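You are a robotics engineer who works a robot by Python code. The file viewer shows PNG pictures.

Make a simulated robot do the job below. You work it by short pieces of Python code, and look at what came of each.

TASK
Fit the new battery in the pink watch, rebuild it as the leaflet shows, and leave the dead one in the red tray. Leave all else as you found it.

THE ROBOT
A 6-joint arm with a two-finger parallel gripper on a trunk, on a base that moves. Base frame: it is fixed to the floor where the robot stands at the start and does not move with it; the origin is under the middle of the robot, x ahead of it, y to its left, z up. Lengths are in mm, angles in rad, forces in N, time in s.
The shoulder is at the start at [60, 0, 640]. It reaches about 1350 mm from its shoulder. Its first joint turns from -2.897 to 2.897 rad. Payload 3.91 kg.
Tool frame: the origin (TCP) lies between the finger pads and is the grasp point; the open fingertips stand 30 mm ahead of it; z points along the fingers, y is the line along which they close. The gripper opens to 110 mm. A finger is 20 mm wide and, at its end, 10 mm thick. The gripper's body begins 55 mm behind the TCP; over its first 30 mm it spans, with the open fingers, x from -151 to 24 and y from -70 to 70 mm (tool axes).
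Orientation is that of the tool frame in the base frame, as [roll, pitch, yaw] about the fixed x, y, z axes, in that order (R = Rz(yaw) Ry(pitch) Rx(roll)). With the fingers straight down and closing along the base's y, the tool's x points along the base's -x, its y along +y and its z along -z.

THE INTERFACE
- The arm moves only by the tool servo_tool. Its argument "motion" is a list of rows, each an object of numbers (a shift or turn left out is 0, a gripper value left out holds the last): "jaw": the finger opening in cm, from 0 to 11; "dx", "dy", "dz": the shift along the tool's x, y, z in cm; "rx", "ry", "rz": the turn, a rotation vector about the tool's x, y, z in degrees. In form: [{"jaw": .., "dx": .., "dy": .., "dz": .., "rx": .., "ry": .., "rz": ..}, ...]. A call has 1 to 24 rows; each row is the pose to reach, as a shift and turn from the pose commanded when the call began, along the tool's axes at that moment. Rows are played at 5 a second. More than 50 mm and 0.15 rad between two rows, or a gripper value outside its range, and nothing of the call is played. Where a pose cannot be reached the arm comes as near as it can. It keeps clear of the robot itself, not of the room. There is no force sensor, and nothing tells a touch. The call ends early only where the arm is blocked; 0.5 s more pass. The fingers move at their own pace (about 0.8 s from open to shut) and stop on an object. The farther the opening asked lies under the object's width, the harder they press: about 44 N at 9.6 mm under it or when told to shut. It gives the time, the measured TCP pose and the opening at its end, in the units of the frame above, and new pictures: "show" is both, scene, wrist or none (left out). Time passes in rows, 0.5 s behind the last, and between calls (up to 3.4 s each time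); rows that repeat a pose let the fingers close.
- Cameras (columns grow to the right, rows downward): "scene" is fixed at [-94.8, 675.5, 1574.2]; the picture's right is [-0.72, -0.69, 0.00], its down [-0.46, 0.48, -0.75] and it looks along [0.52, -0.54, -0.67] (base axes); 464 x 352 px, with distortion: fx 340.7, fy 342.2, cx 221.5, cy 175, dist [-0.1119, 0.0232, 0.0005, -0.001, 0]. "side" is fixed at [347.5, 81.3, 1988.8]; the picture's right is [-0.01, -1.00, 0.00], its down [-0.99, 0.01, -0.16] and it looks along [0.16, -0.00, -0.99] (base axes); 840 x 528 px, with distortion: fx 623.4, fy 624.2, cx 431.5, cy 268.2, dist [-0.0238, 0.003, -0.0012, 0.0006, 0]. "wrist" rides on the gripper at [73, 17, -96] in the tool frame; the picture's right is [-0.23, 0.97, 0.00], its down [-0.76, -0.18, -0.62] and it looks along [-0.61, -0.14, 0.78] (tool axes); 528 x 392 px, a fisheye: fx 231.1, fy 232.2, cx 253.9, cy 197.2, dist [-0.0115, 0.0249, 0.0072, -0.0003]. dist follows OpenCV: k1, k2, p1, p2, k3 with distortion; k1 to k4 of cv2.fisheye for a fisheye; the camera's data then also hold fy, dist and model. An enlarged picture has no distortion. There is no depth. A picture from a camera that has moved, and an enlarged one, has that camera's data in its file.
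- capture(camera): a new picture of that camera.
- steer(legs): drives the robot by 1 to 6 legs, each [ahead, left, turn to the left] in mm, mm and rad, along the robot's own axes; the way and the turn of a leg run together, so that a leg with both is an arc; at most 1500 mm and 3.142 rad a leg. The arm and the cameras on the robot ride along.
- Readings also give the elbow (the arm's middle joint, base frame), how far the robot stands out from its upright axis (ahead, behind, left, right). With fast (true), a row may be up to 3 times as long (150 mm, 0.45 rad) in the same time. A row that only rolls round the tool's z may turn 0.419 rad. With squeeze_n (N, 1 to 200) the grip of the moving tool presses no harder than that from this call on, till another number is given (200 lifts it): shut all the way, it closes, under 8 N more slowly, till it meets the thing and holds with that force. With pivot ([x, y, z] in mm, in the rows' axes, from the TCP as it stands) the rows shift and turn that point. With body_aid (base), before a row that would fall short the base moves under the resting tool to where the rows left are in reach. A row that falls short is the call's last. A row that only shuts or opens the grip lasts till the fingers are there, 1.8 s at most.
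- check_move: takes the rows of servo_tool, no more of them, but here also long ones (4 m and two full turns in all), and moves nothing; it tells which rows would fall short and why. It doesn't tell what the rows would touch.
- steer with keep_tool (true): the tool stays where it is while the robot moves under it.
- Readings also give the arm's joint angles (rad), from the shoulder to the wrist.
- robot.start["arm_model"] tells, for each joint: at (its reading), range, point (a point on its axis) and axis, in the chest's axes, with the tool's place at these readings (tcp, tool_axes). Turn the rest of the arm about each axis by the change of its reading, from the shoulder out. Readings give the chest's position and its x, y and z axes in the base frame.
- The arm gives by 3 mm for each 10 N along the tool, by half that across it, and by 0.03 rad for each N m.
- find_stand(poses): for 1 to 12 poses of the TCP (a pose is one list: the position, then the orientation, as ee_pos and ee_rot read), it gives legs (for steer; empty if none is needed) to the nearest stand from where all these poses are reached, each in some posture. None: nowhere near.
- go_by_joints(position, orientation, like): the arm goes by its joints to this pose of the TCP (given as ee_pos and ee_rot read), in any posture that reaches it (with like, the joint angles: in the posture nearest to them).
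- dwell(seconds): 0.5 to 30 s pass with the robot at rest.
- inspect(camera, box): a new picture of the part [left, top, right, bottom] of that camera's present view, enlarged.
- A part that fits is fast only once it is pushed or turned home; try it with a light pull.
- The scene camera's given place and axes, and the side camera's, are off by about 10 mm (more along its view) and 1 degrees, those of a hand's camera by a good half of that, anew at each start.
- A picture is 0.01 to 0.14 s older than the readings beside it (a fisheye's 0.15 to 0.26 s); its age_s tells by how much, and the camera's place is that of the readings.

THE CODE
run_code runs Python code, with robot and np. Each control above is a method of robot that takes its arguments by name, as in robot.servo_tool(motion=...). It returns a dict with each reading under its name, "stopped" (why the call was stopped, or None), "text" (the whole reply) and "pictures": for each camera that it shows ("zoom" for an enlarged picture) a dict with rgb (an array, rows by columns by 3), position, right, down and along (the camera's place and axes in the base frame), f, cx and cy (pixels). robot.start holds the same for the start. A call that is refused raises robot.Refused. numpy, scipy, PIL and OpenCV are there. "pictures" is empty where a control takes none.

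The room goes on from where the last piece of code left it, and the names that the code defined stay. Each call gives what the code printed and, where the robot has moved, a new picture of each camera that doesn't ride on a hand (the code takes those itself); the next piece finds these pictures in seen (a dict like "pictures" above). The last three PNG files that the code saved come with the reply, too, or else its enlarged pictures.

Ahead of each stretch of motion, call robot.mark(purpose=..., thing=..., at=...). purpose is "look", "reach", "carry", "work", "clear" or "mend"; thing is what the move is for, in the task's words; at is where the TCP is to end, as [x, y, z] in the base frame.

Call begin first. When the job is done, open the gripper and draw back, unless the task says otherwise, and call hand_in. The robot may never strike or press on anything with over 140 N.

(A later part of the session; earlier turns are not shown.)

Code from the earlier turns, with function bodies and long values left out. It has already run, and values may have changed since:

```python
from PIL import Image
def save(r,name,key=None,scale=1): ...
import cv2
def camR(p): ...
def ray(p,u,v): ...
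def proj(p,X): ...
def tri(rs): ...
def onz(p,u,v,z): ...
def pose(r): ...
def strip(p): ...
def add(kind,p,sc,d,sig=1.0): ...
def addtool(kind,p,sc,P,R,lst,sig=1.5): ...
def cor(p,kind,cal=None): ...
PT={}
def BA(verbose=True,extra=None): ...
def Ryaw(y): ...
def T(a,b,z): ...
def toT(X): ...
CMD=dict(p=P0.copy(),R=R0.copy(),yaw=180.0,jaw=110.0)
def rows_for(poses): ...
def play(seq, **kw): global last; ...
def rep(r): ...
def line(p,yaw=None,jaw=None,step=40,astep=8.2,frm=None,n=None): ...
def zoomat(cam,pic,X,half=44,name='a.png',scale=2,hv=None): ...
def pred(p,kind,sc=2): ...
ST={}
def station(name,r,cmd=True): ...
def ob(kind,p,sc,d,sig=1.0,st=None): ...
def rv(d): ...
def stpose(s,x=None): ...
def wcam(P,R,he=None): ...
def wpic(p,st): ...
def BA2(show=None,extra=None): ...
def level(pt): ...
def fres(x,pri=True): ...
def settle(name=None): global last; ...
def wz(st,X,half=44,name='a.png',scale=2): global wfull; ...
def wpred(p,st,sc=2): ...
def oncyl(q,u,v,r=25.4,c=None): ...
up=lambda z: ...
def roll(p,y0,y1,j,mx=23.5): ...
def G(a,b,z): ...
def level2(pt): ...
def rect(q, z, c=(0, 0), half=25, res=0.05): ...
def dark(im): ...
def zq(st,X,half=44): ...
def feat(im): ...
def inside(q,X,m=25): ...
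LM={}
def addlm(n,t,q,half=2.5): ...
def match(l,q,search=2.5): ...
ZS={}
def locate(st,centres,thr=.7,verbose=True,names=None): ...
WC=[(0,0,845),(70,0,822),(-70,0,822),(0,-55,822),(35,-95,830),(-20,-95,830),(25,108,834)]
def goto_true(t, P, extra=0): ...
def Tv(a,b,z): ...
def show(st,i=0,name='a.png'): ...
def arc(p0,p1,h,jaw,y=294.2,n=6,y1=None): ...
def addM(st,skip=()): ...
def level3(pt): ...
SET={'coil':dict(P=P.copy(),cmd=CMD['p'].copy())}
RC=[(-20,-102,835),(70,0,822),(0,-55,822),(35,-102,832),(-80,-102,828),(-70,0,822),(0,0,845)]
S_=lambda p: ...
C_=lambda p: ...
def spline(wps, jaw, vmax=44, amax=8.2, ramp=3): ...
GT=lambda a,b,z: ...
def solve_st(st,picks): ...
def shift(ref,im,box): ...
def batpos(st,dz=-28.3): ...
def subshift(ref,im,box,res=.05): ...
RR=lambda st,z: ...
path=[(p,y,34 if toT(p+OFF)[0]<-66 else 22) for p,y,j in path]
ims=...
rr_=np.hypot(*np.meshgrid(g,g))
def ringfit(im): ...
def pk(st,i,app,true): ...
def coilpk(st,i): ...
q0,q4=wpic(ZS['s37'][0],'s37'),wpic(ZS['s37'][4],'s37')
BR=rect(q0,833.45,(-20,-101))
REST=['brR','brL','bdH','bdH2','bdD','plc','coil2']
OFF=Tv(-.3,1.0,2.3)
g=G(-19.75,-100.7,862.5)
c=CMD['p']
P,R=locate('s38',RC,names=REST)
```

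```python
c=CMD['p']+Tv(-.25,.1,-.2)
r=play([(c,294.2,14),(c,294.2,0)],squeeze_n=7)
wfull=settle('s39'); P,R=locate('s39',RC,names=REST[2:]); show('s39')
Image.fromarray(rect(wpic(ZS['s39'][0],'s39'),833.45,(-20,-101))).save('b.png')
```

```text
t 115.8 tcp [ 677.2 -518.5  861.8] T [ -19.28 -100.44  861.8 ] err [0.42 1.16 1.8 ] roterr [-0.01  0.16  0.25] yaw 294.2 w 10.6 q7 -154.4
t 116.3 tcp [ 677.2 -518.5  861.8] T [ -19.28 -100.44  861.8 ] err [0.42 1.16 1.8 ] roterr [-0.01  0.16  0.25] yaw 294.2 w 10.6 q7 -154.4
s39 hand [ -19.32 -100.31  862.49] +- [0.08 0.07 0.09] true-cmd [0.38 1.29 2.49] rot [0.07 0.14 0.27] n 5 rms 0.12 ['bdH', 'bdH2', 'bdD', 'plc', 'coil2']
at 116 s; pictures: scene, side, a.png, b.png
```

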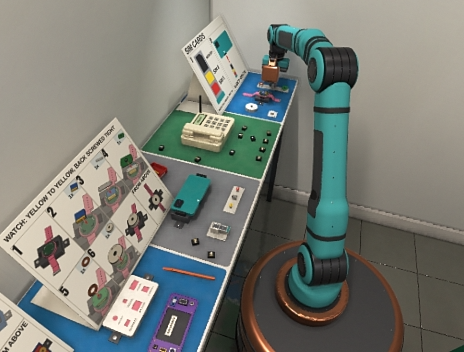

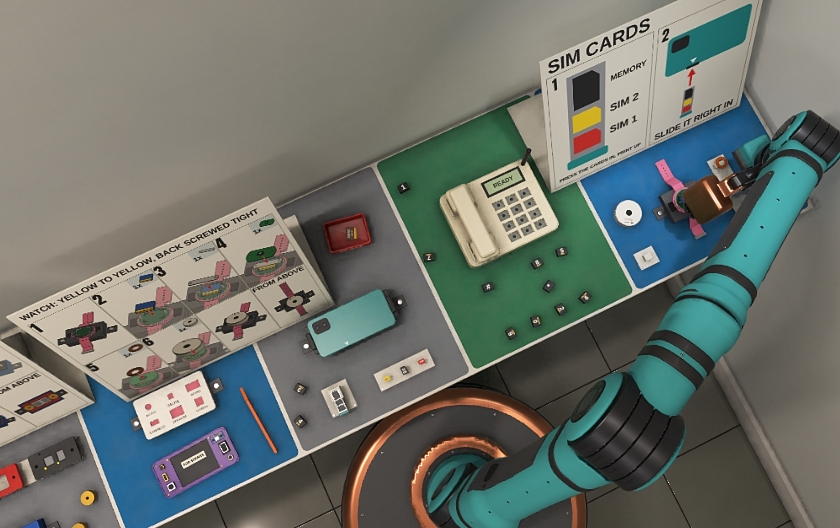

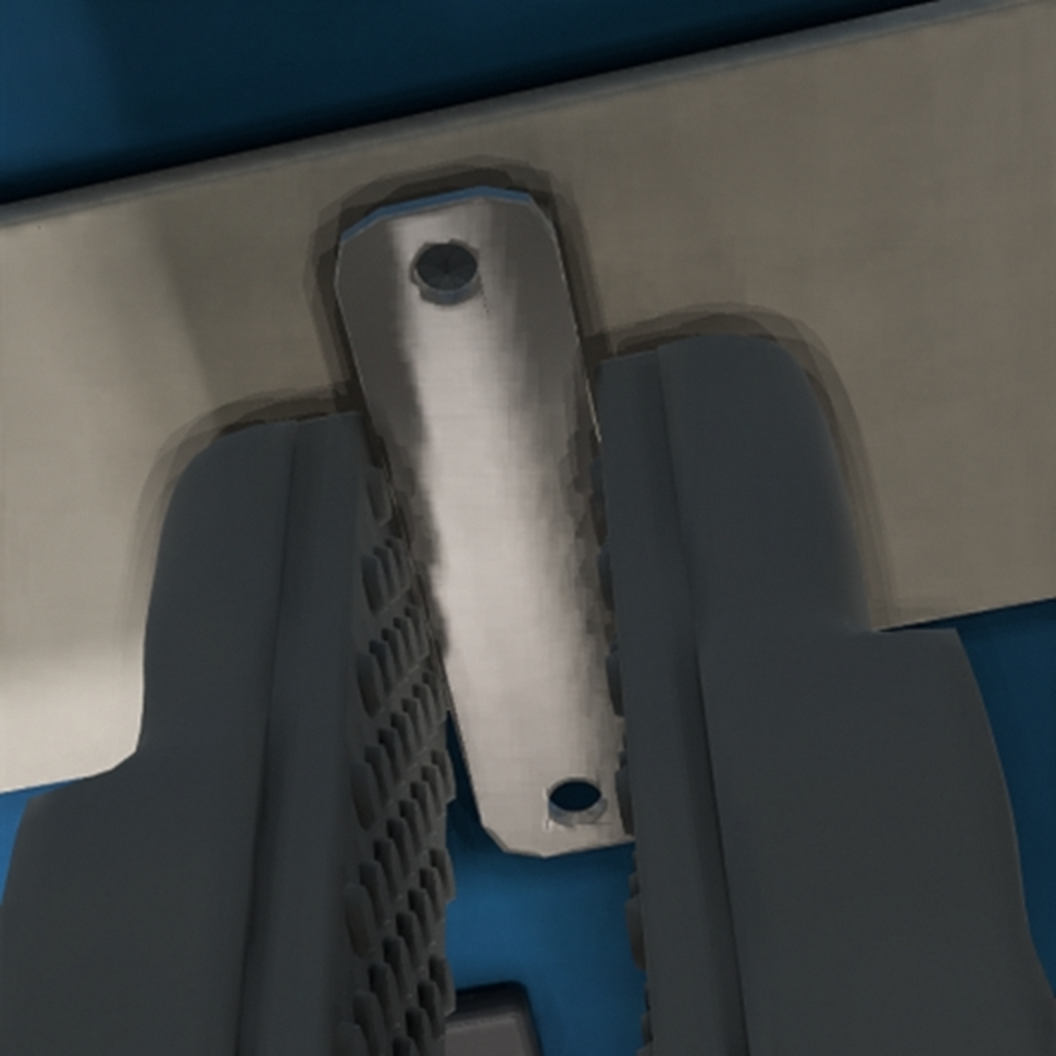

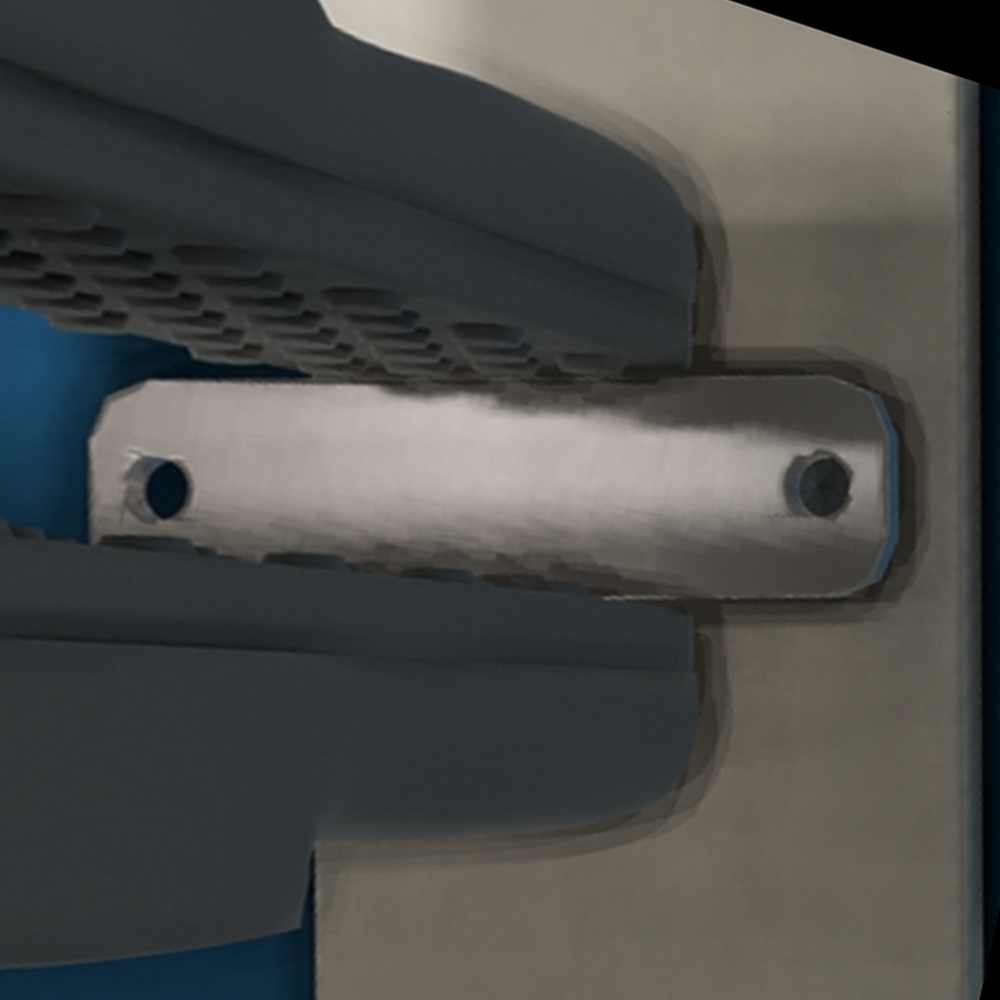

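```python
for n in('brR','brL','coil'): LM.pop(n,None)
robot.mark(purpose='carry',thing='bracket',at=T(-.1,.15,877.7).tolist())
OFF=Tv(-.1,1.4,2.2); c=CMD['p']; YW=293.95
path=spline([(c,294.2),(c+up(9),294.2),(G(-18,-92,884),294.2),(G(-10,-52,896),YW),(G(-1.5,-9,896),YW),(G(-.1,.15,889),YW),(G(-.1,.15,884),YW)],0,vmax=28,ramp=4)
r=play(path,squeeze_n=18); wfull=settle('s40'); P,R=locate('s40',WC); show('s40')
BR39=rect(wpic(ZS['s39'][0],'s39'),833.45,(-19.3,-100.4))
def brpos(st,dz=-29.04):
    P,R=stpose(ST[st]); im=rect(wpic(ZS[st][0],st),P[2]+dz); print('L',subshift(BR39,im,[420,540,90,240]),'R',subshift(BR39,im,[400,600,760,900]),'top',P[2]+dz); return im
im=brpos('s40'); Image.fromarray(im).save('b.png')
# pin tips from three earlier views
for nm,pts in dict(R=[('s18',(447,353)),('s28',(459,320)),('s23',None)],L=[('s18',(577,875)),('s28',(590,855)),('s23',None)]).items():
    rs=[ray(wpic(ZS[s_][0],s_),uv[0]/2-.25,uv[1]/2-.25) for s_,uv in pts[:2]]
    o=wpic(ZS['s23'][1],'s23')['position']; X=T(*({'R':(22-320*.05,22-856*.05),'L':(22-317*.05,22-149*.05)}[nm]),843.07); rs.append((o,(X-o)/np.linalg.norm(X-o)))
    X,e=tri(rs); print(nm,toT(X),e)
```

```text
t 118.4 tcp [ 653.1 -418.3  883.6] T [ -0.19   0.83 883.6 ] err [-0.19  2.08  1.8 ] roterr [-0.29  0.1  -0.07] yaw 294.0 w 10.1 q7 -149.1
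t 118.9 tcp [ 653.1 -418.5  883.7] T [ -0.27   0.65 883.7 ] err [-0.27  1.9   1.9 ] roterr [-0.24  0.12 -0.07] yaw 294.0 w 10.1 q7 -149.1
s40 hand [ -0.61  -0.36 883.81] +- [0.08 0.08 0.07] true-cmd [-0.61  0.89  2.01] rot [-0.18  0.13 -0.03] n 12 rms 0.12 ['h0', 'h1', 'h2', 'h3', 'h4', 'sE', 'bk1', 'bk2', 'tab1', 'tab2', 'bolt', 'ymR']
L ([-0.47, -0.52], 0.84) R ([-0.72, -0.52], 0.55) top 854.7700743843699
R [ -0.03 -16.26 851.74] [0.0, 0.1, 0.0]
L [ -0.13  16.62 852.07] [0.0, 0.1, 0.0]
at 119 s; pictures: scene, side, a.png, b.png
```

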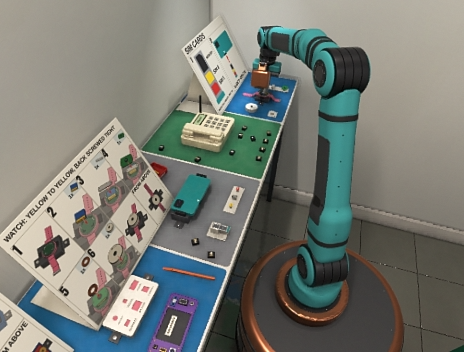

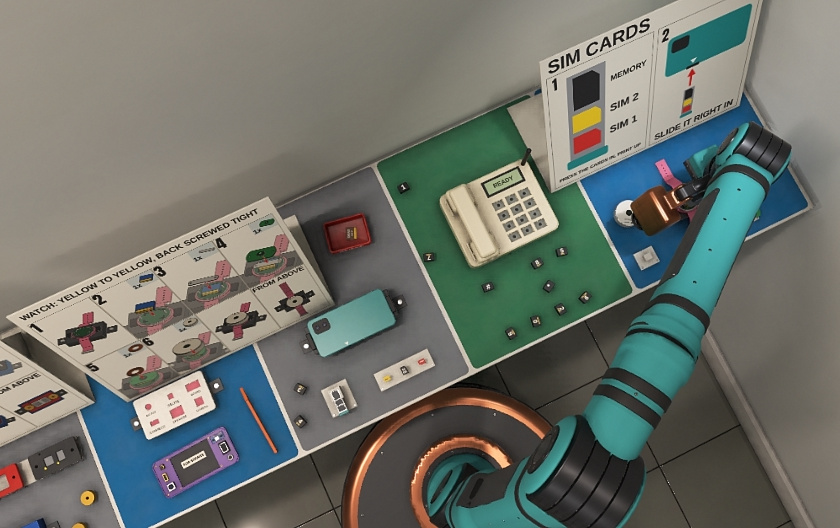

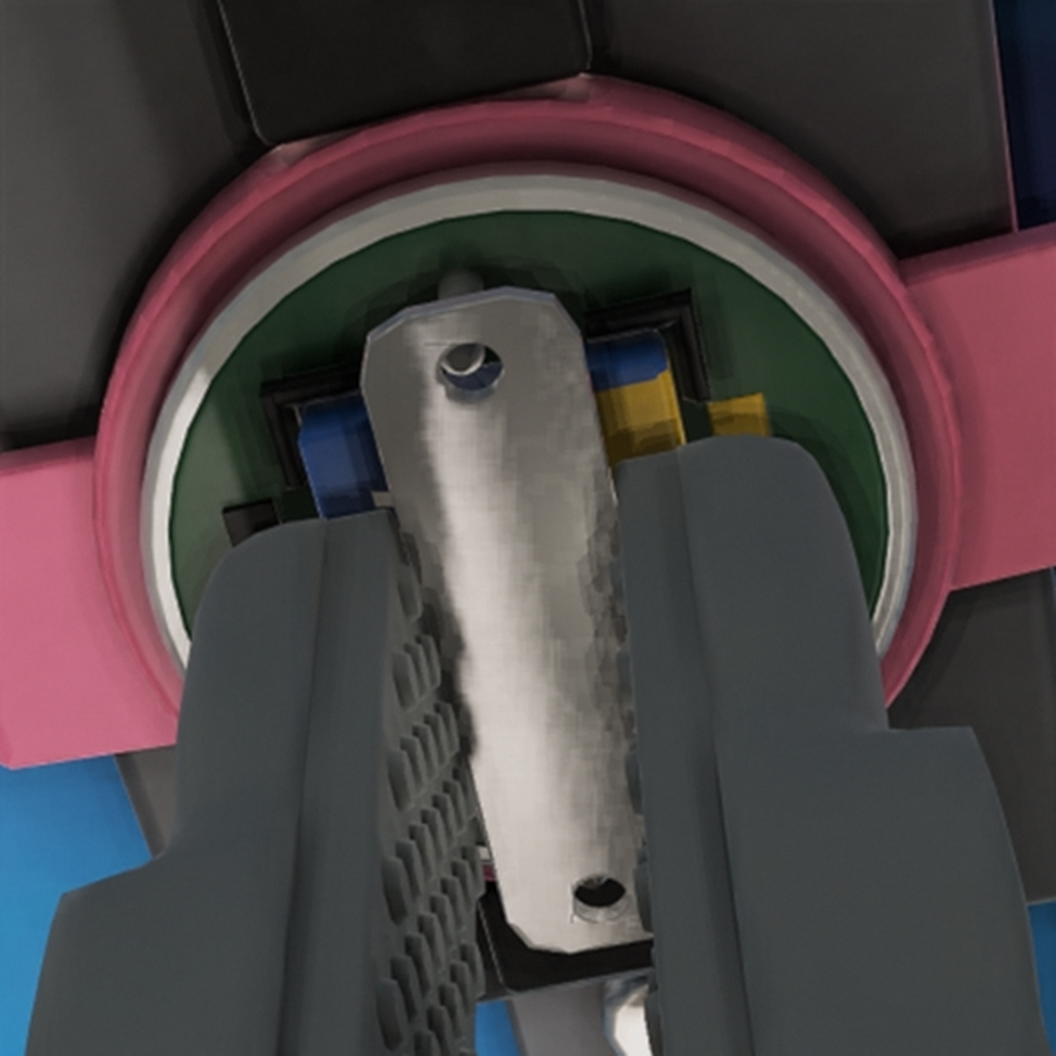

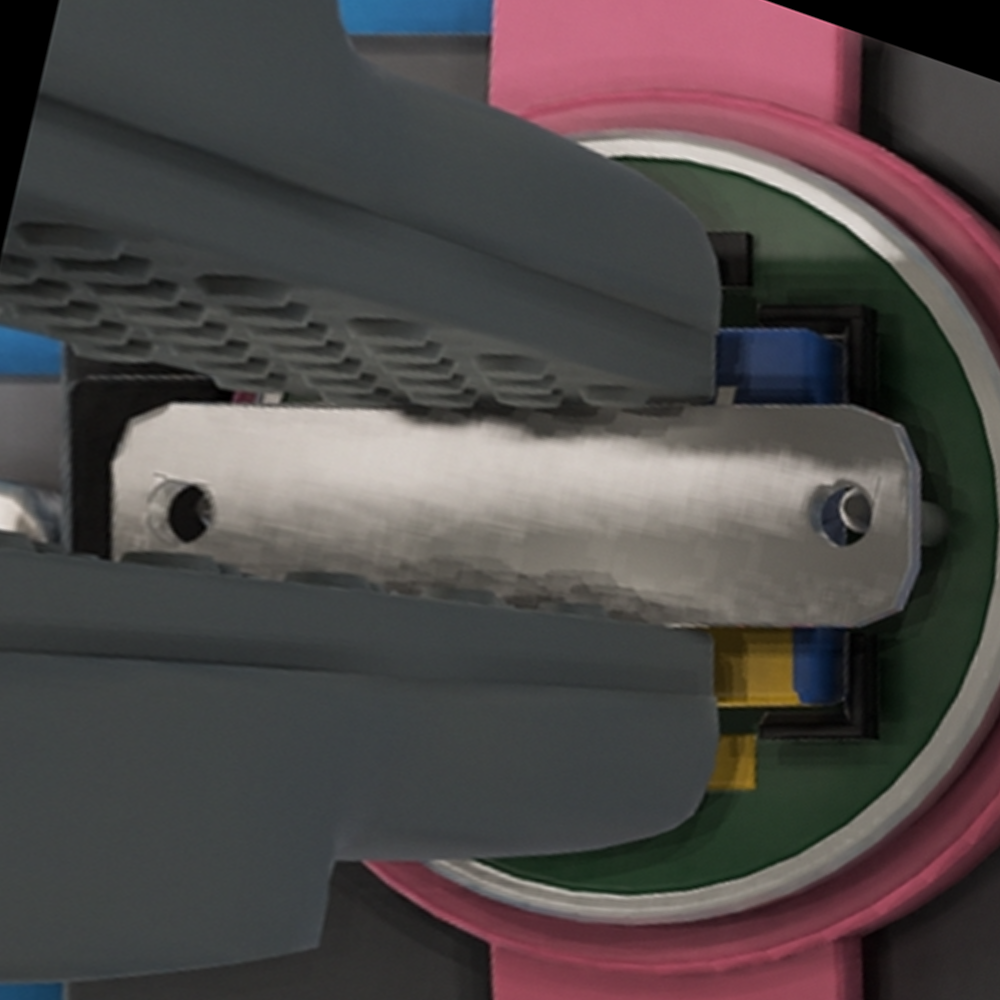

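```python
robot.mark(purpose='work',thing='bracket',at=T(-.1,.2,877.6).tolist())
YW=294.3; c=CMD['p']+Tv(.4,.45,0)
r=play([(c+up(-.7),YW,0),(c+up(-2),YW,0),(c+up(-3.4),YW,0),(c+up(-4.8),YW,0)],squeeze_n=25)
wfull=settle('s41'); P,R=locate('s41',WC); show('s41'); im=brpos('s41'); Image.fromarray(im).save('b.png')
```

```text
t 120.0 tcp [ 653.2 -417.8  880.4] T [  0.11   1.25 880.4 ] err [-0.29  2.05  3.4 ] roterr [-0.19  0.14  0.04] yaw 294.3 w 10.1 q7 -149.5
t 120.5 tcp [ 653.1 -417.8  880.3] T [  0.02   1.29 880.3 ] err [-0.38  2.09  3.3 ] roterr [-0.19  0.14  0.04] yaw 294.3 w 10.1 q7 -149.5
s41 hand [  0.14   0.46 879.35] +- [0.08 0.08 0.07] true-cmd [-0.26  1.26  2.35] rot [-0.1   0.13  0.1 ] n 12 rms 0.23 ['h0', 'h1', 'h2', 'h3', 'h4', 'sE', 'bk1', 'bk2', 'tab1', 'tab2', 'bolt', 'ymR']
L ([0.18, 0.31], 0.67) R ([0.13, 0.33], 0.72) top 850.3133564813827
at 120 s; pictures: scene, side, a.png, b.png
```

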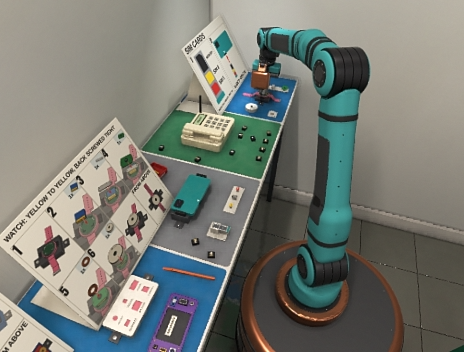

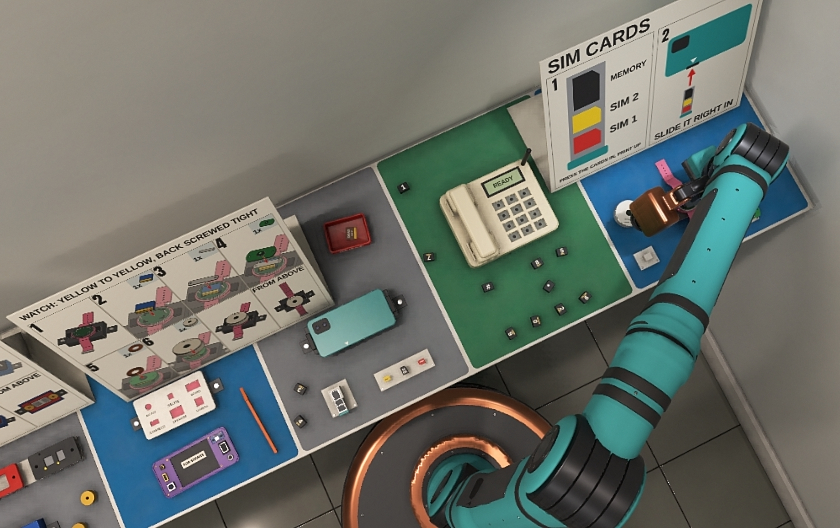

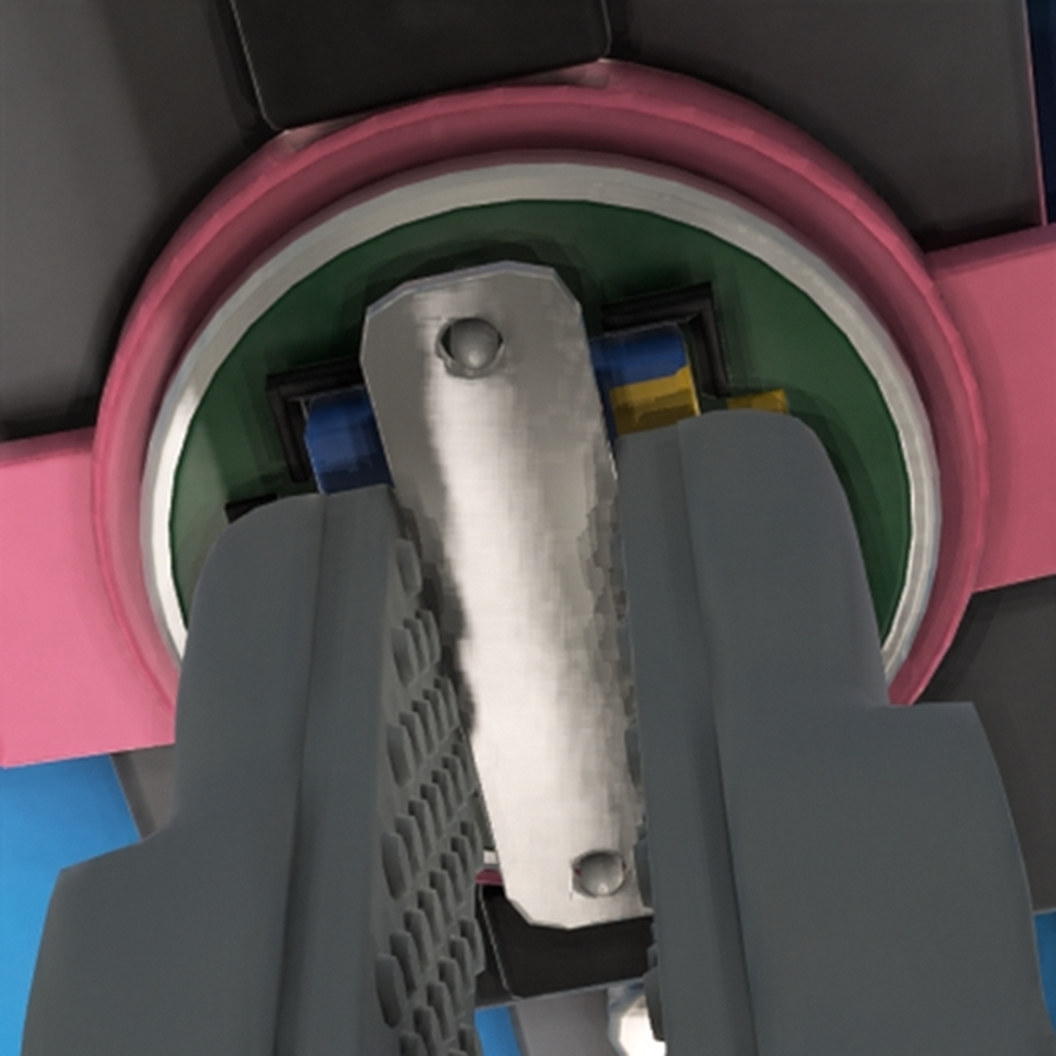

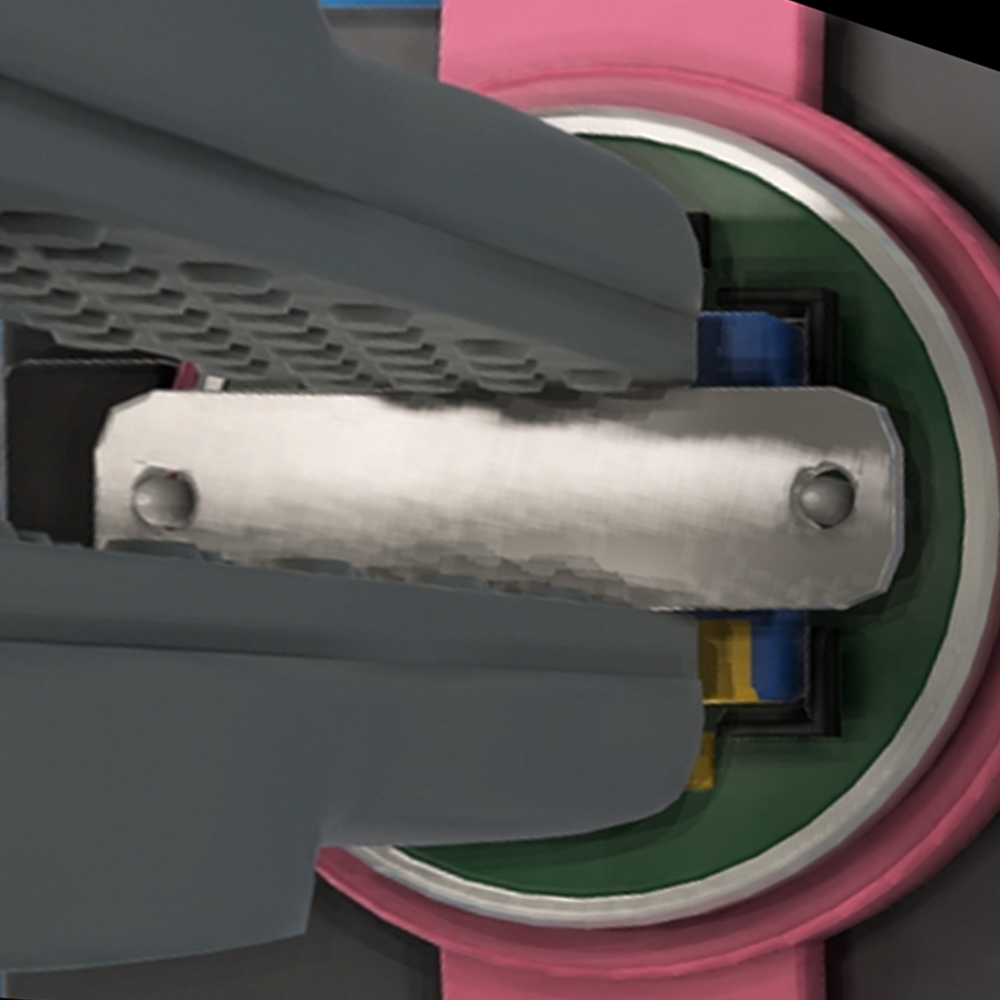

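```python
b0=(CMD['p']+Tv(-.2,-.2,0))*[1,1,0]; YW=294.2
Z=lambda z: b0+up(z-2.2)
r=play([(Z(z),YW,0) for z in(878.2,877,875,872.8,872.8)],squeeze_n=30)
wfull=settle('s42'); P,R=locate('s42',WC); show('s42'); im=brpos('s42',848.6-P[2]); Image.fromarray(im).save('b.png')
```

```text
t 121.5 tcp [ 653.1 -417.8  877.2] T [  0.02   1.29 877.2 ] err [-0.18  2.29  6.6 ] roterr [-0.04  0.08  0.14] yaw 294.2 w 10.0 q7 -149.7
t 122.0 tcp [ 653.1 -417.8  877.2] T [  0.02   1.29 877.2 ] err [-0.18  2.29  6.6 ] roterr [-0.14  0.04  0.14] yaw 294.2 w 10.0 q7 -149.6
s42 hand [ -0.16   0.18 877.59] +- [0.08 0.09 0.07] true-cmd [-0.36  1.18  6.99] rot [-0.15  0.04  0.19] n 11 rms 0.19 ['h0', 'h1', 'h2', 'h3', 'h4', 'sE', 'bk1', 'bk2', 'tab1', 'tab2', 'bolt']
L ([-0.04, -0.16], 0.61) R ([-0.1, -0.02], 0.61) top 848.6
at 122 s; pictures: scene, side, a.png, b.png
```

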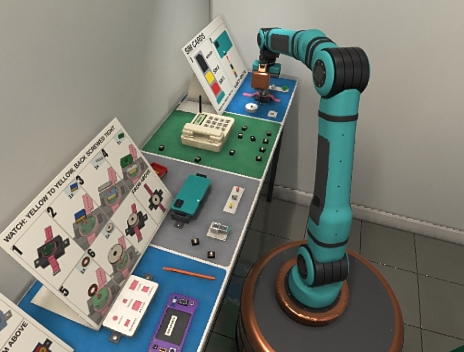

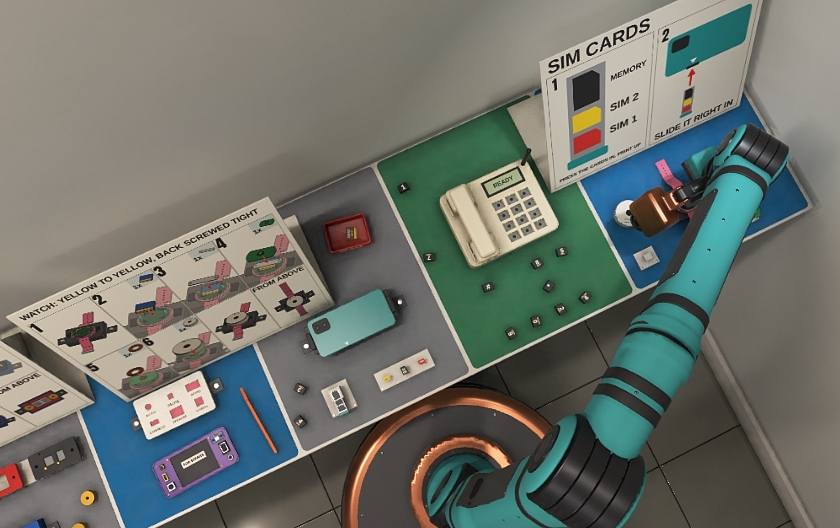

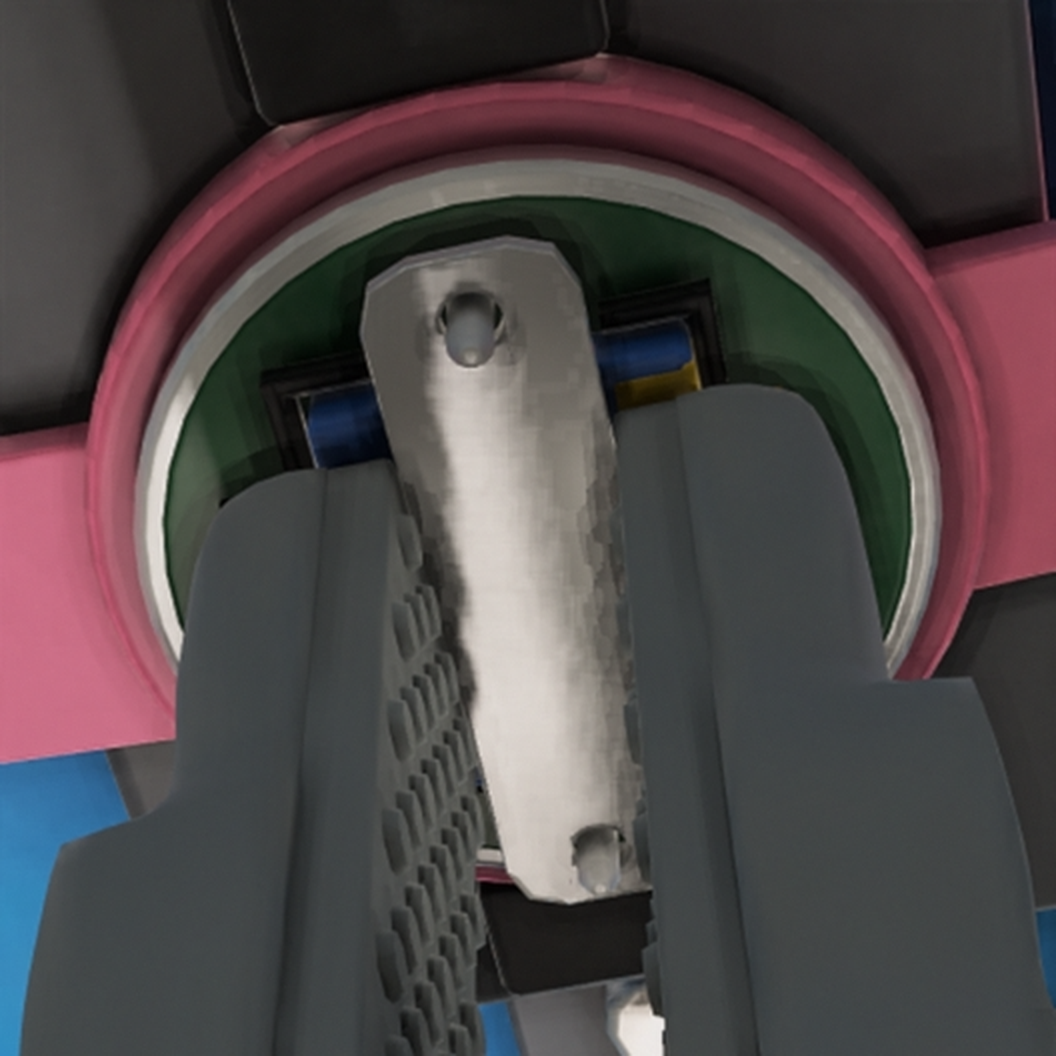

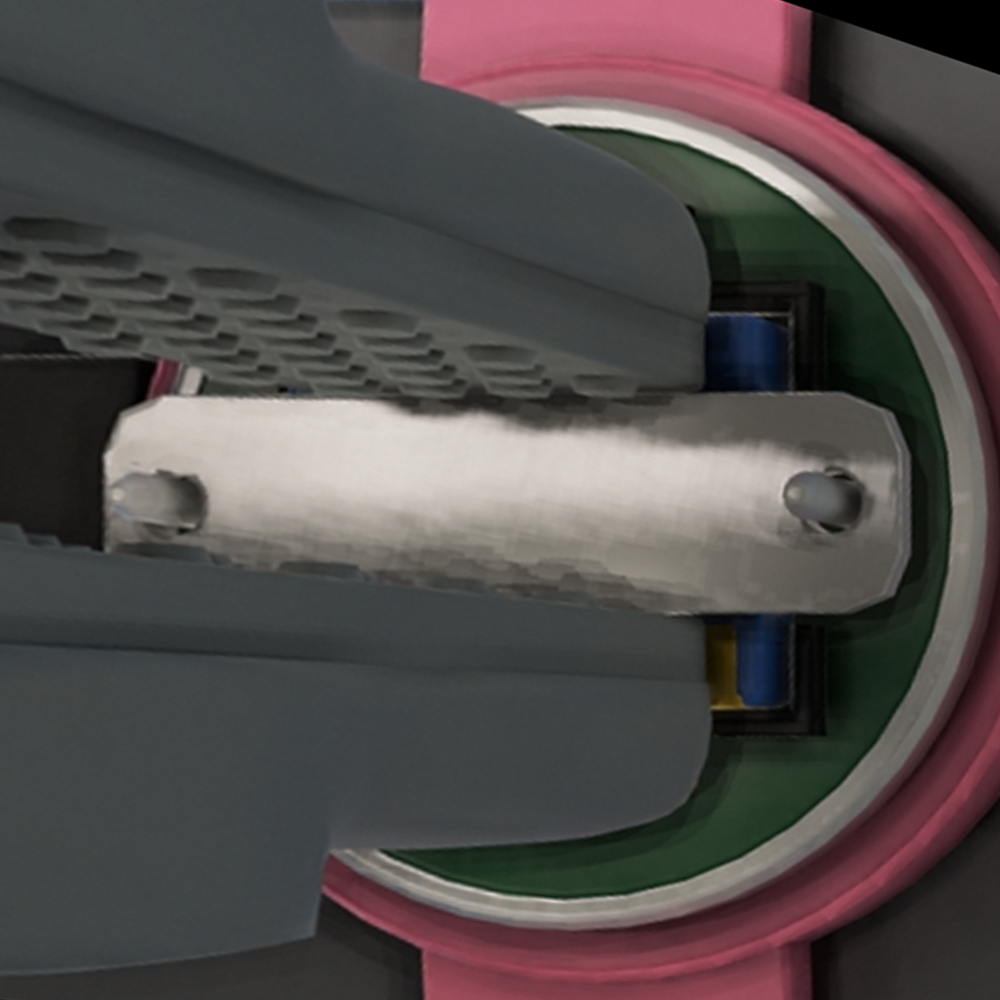

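```python
def strip_(sts,z=847.5,sl=(slice(260,760),slice(660,860))): return np.hstack([RR(s_,z)[sl] for s_ in sts])
Image.fromarray(np.clip(strip_(['s33','s40','s41','s42']).astype(float)*1.6,0,255).astype('u1')).resize((1600,1000),Image.LANCZOS).save('a.png')
for st in('s40','s41','s42'): print(st,subshift(RR('s33',847.5),RR(st,847.5),[290,380,715,775]),subshift(RR('s33',847.5),RR(st,847.5),[630,712,712,775]))
```

```text
s40 ([0.05, 0.11], 0.75) ([-0.04, 0.04], 0.88)
s41 ([0.03, 0.12], 0.68) ([-0.02, 0.02], 0.91)
s42 ([0.03, -0.09], 0.49) ([-0.38, -0.08], 0.82)
at 122 s; pictures: a.png
```

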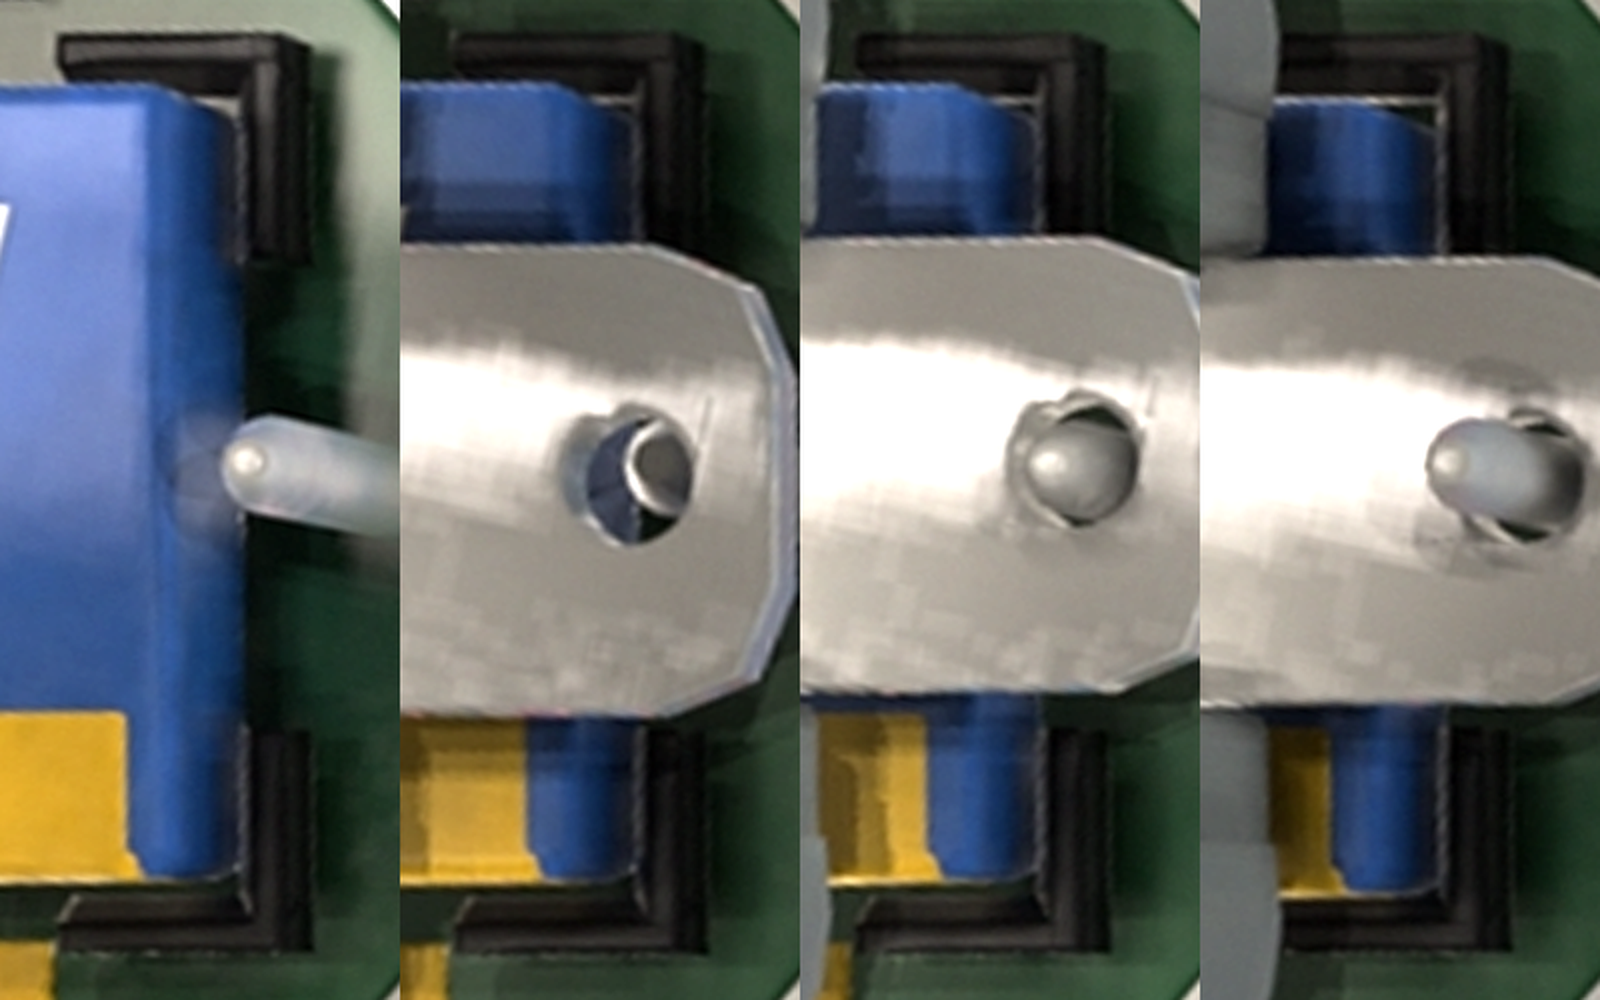

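```python
r=play([(Z(876),YW,0),(Z(878.4),YW,0)])
wfull=settle('s43'); P,R=locate('s43',WC); show('s43'); im=brpos('s43',848.6-P[2])
print('battery',subshift(RR('s33',847.5),RR('s43',847.5),[630,712,712,775]))
Image.fromarray(np.clip(strip_(['s33','s41','s42','s43']).astype(float)*1.6,0,255).astype('u1')).resize((1600,1000),Image.LANCZOS).save('b.png')
```

```text
t 123.8 tcp [ 653.7 -418.9  879.4] T [  0.11   0.04 879.4 ] err [-0.09  1.04  3.2 ] roterr [-0.11  0.24  0.14] yaw 294.2 w 10.0 q7 -149.6
t 124.3 tcp [ 653.8 -419.   879.1] T [  0.16  -0.09 879.1 ] err [-0.04  0.91  2.9 ] roterr [-0.03  0.21  0.08] yaw 294.2 w 10.0 q7 -149.6
s43 hand [ -0.07   0.89 878.75] +- [0.08 0.09 0.07] true-cmd [-0.27  1.89  2.55] rot [0.05 0.2  0.18] n 11 rms 0.1 ['h0', 'h1', 'h2', 'h3', 'h4', 'sE', 'bk1', 'bk2', 'tab1', 'tab2', 'bolt']
L ([0.14, 1.33], 0.55) R ([0.03, 1.15], 0.62) top 848.6
battery ([-0.37, 0.45], 0.83)
at 124 s; pictures: scene, side, a.png, b.png
```

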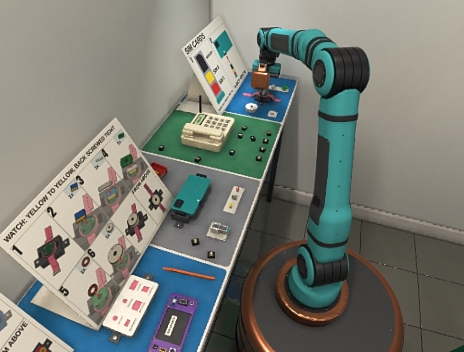

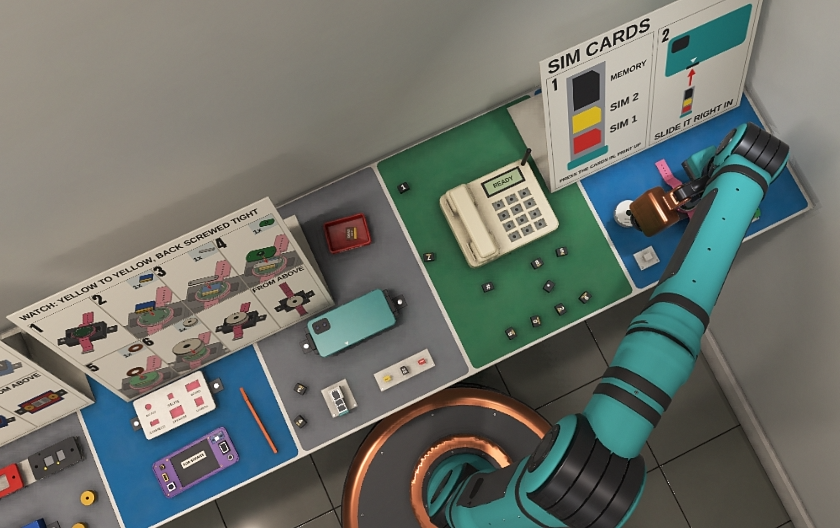

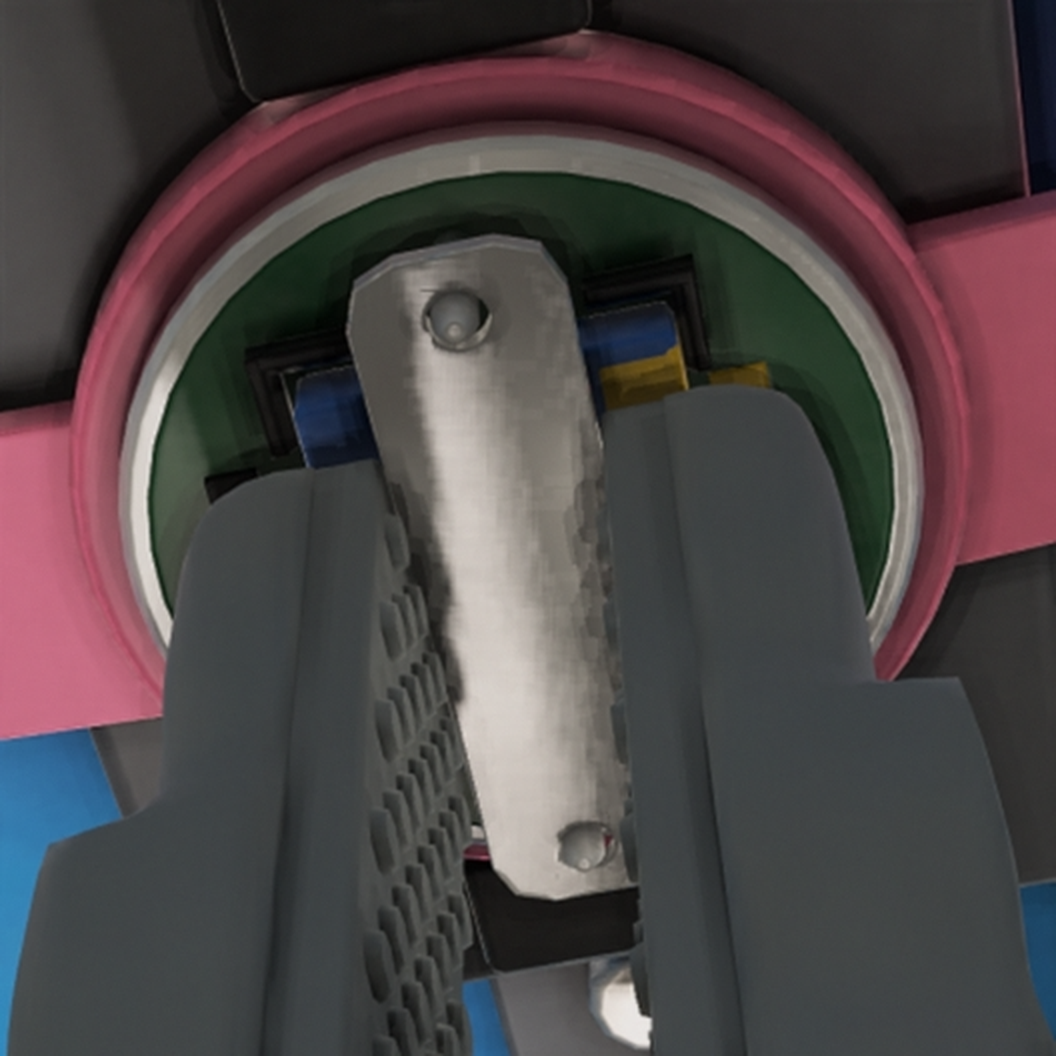

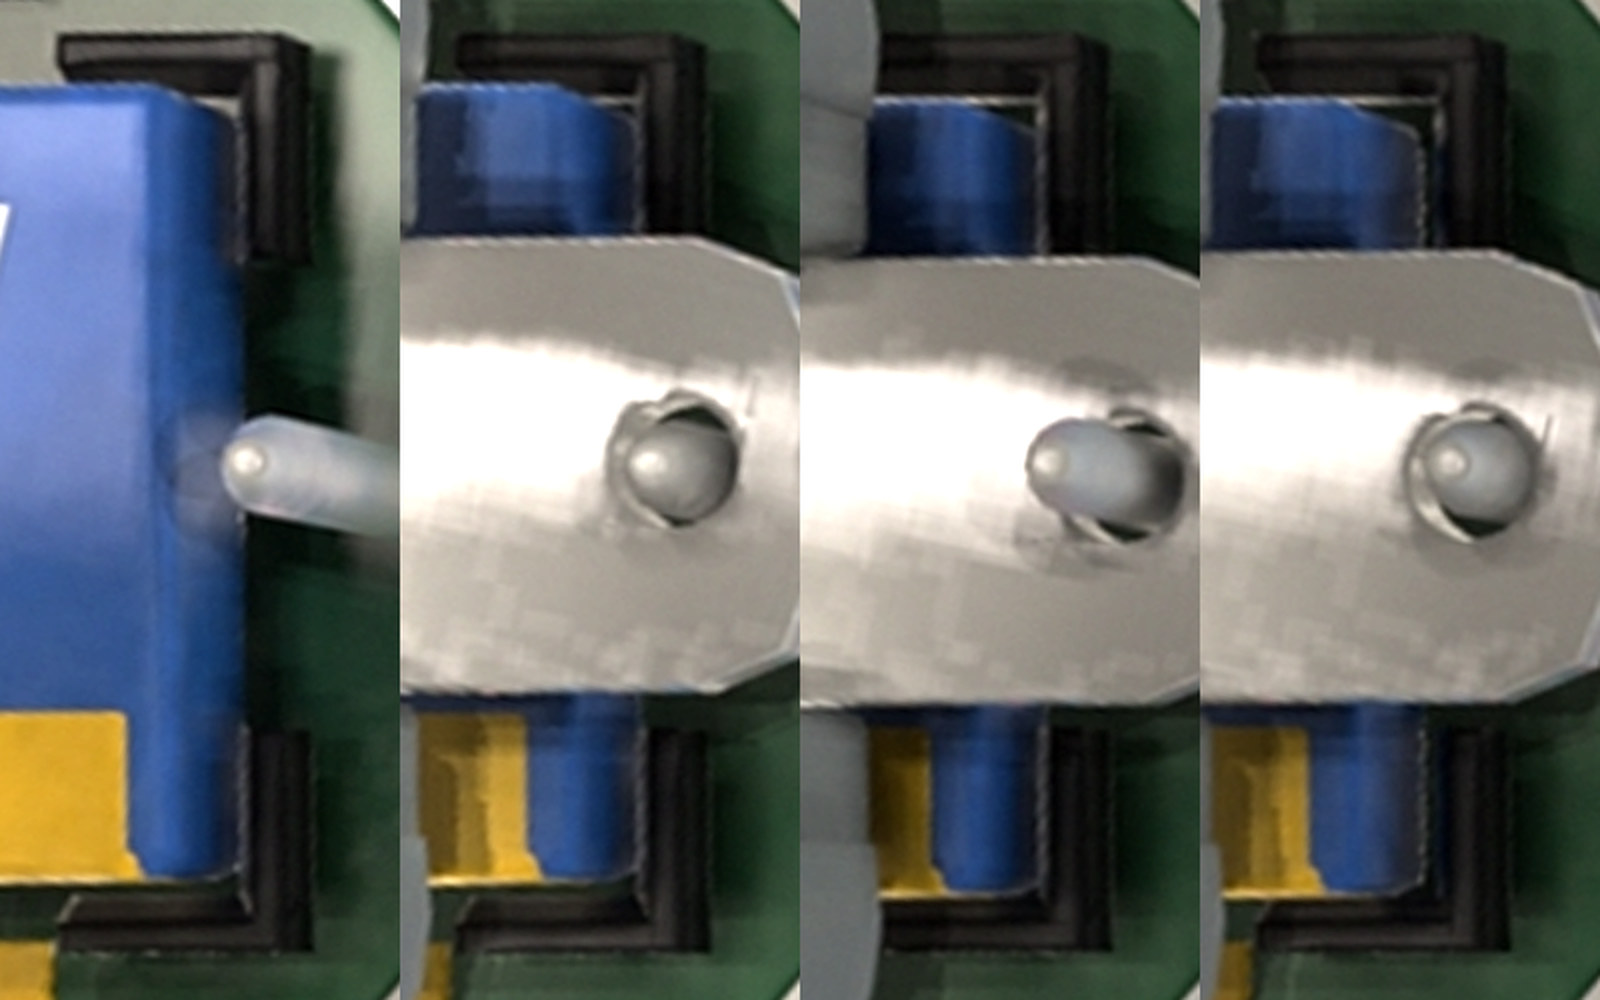

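```python
def strip2(sts,z,sl): return np.hstack([RR(s_,z)[sl] for s_ in sts])
A=strip2(['s19','s28','s33','s43'],847.5,(slice(600,760),slice(680,840)))
B=strip2(['s19','s28','s33','s43'],847.5,(slice(260,420),slice(680,840)))
C=strip2(['s19','s28','s33','s43'],847.5,(slice(260,420),slice(220,380)))
Image.fromarray(np.clip((np.vstack([B,A,C]).astype(float)/255)**.6*300,0,255).astype('u1')).resize((1920,1440),Image.BICUBIC).save('a.png')
for s_ in('s19','s28','s33','s43'): print(s_,toT(stpose(ST[s_])[0]))
```

```text
s19 [  0.75   0.24 875.  ]
s28 [  0.25  -0.95 875.31]
s33 [ -0.15   0.08 875.33]
s43 [ -0.07   0.89 878.75]
at 124 s; pictures: a.png
```

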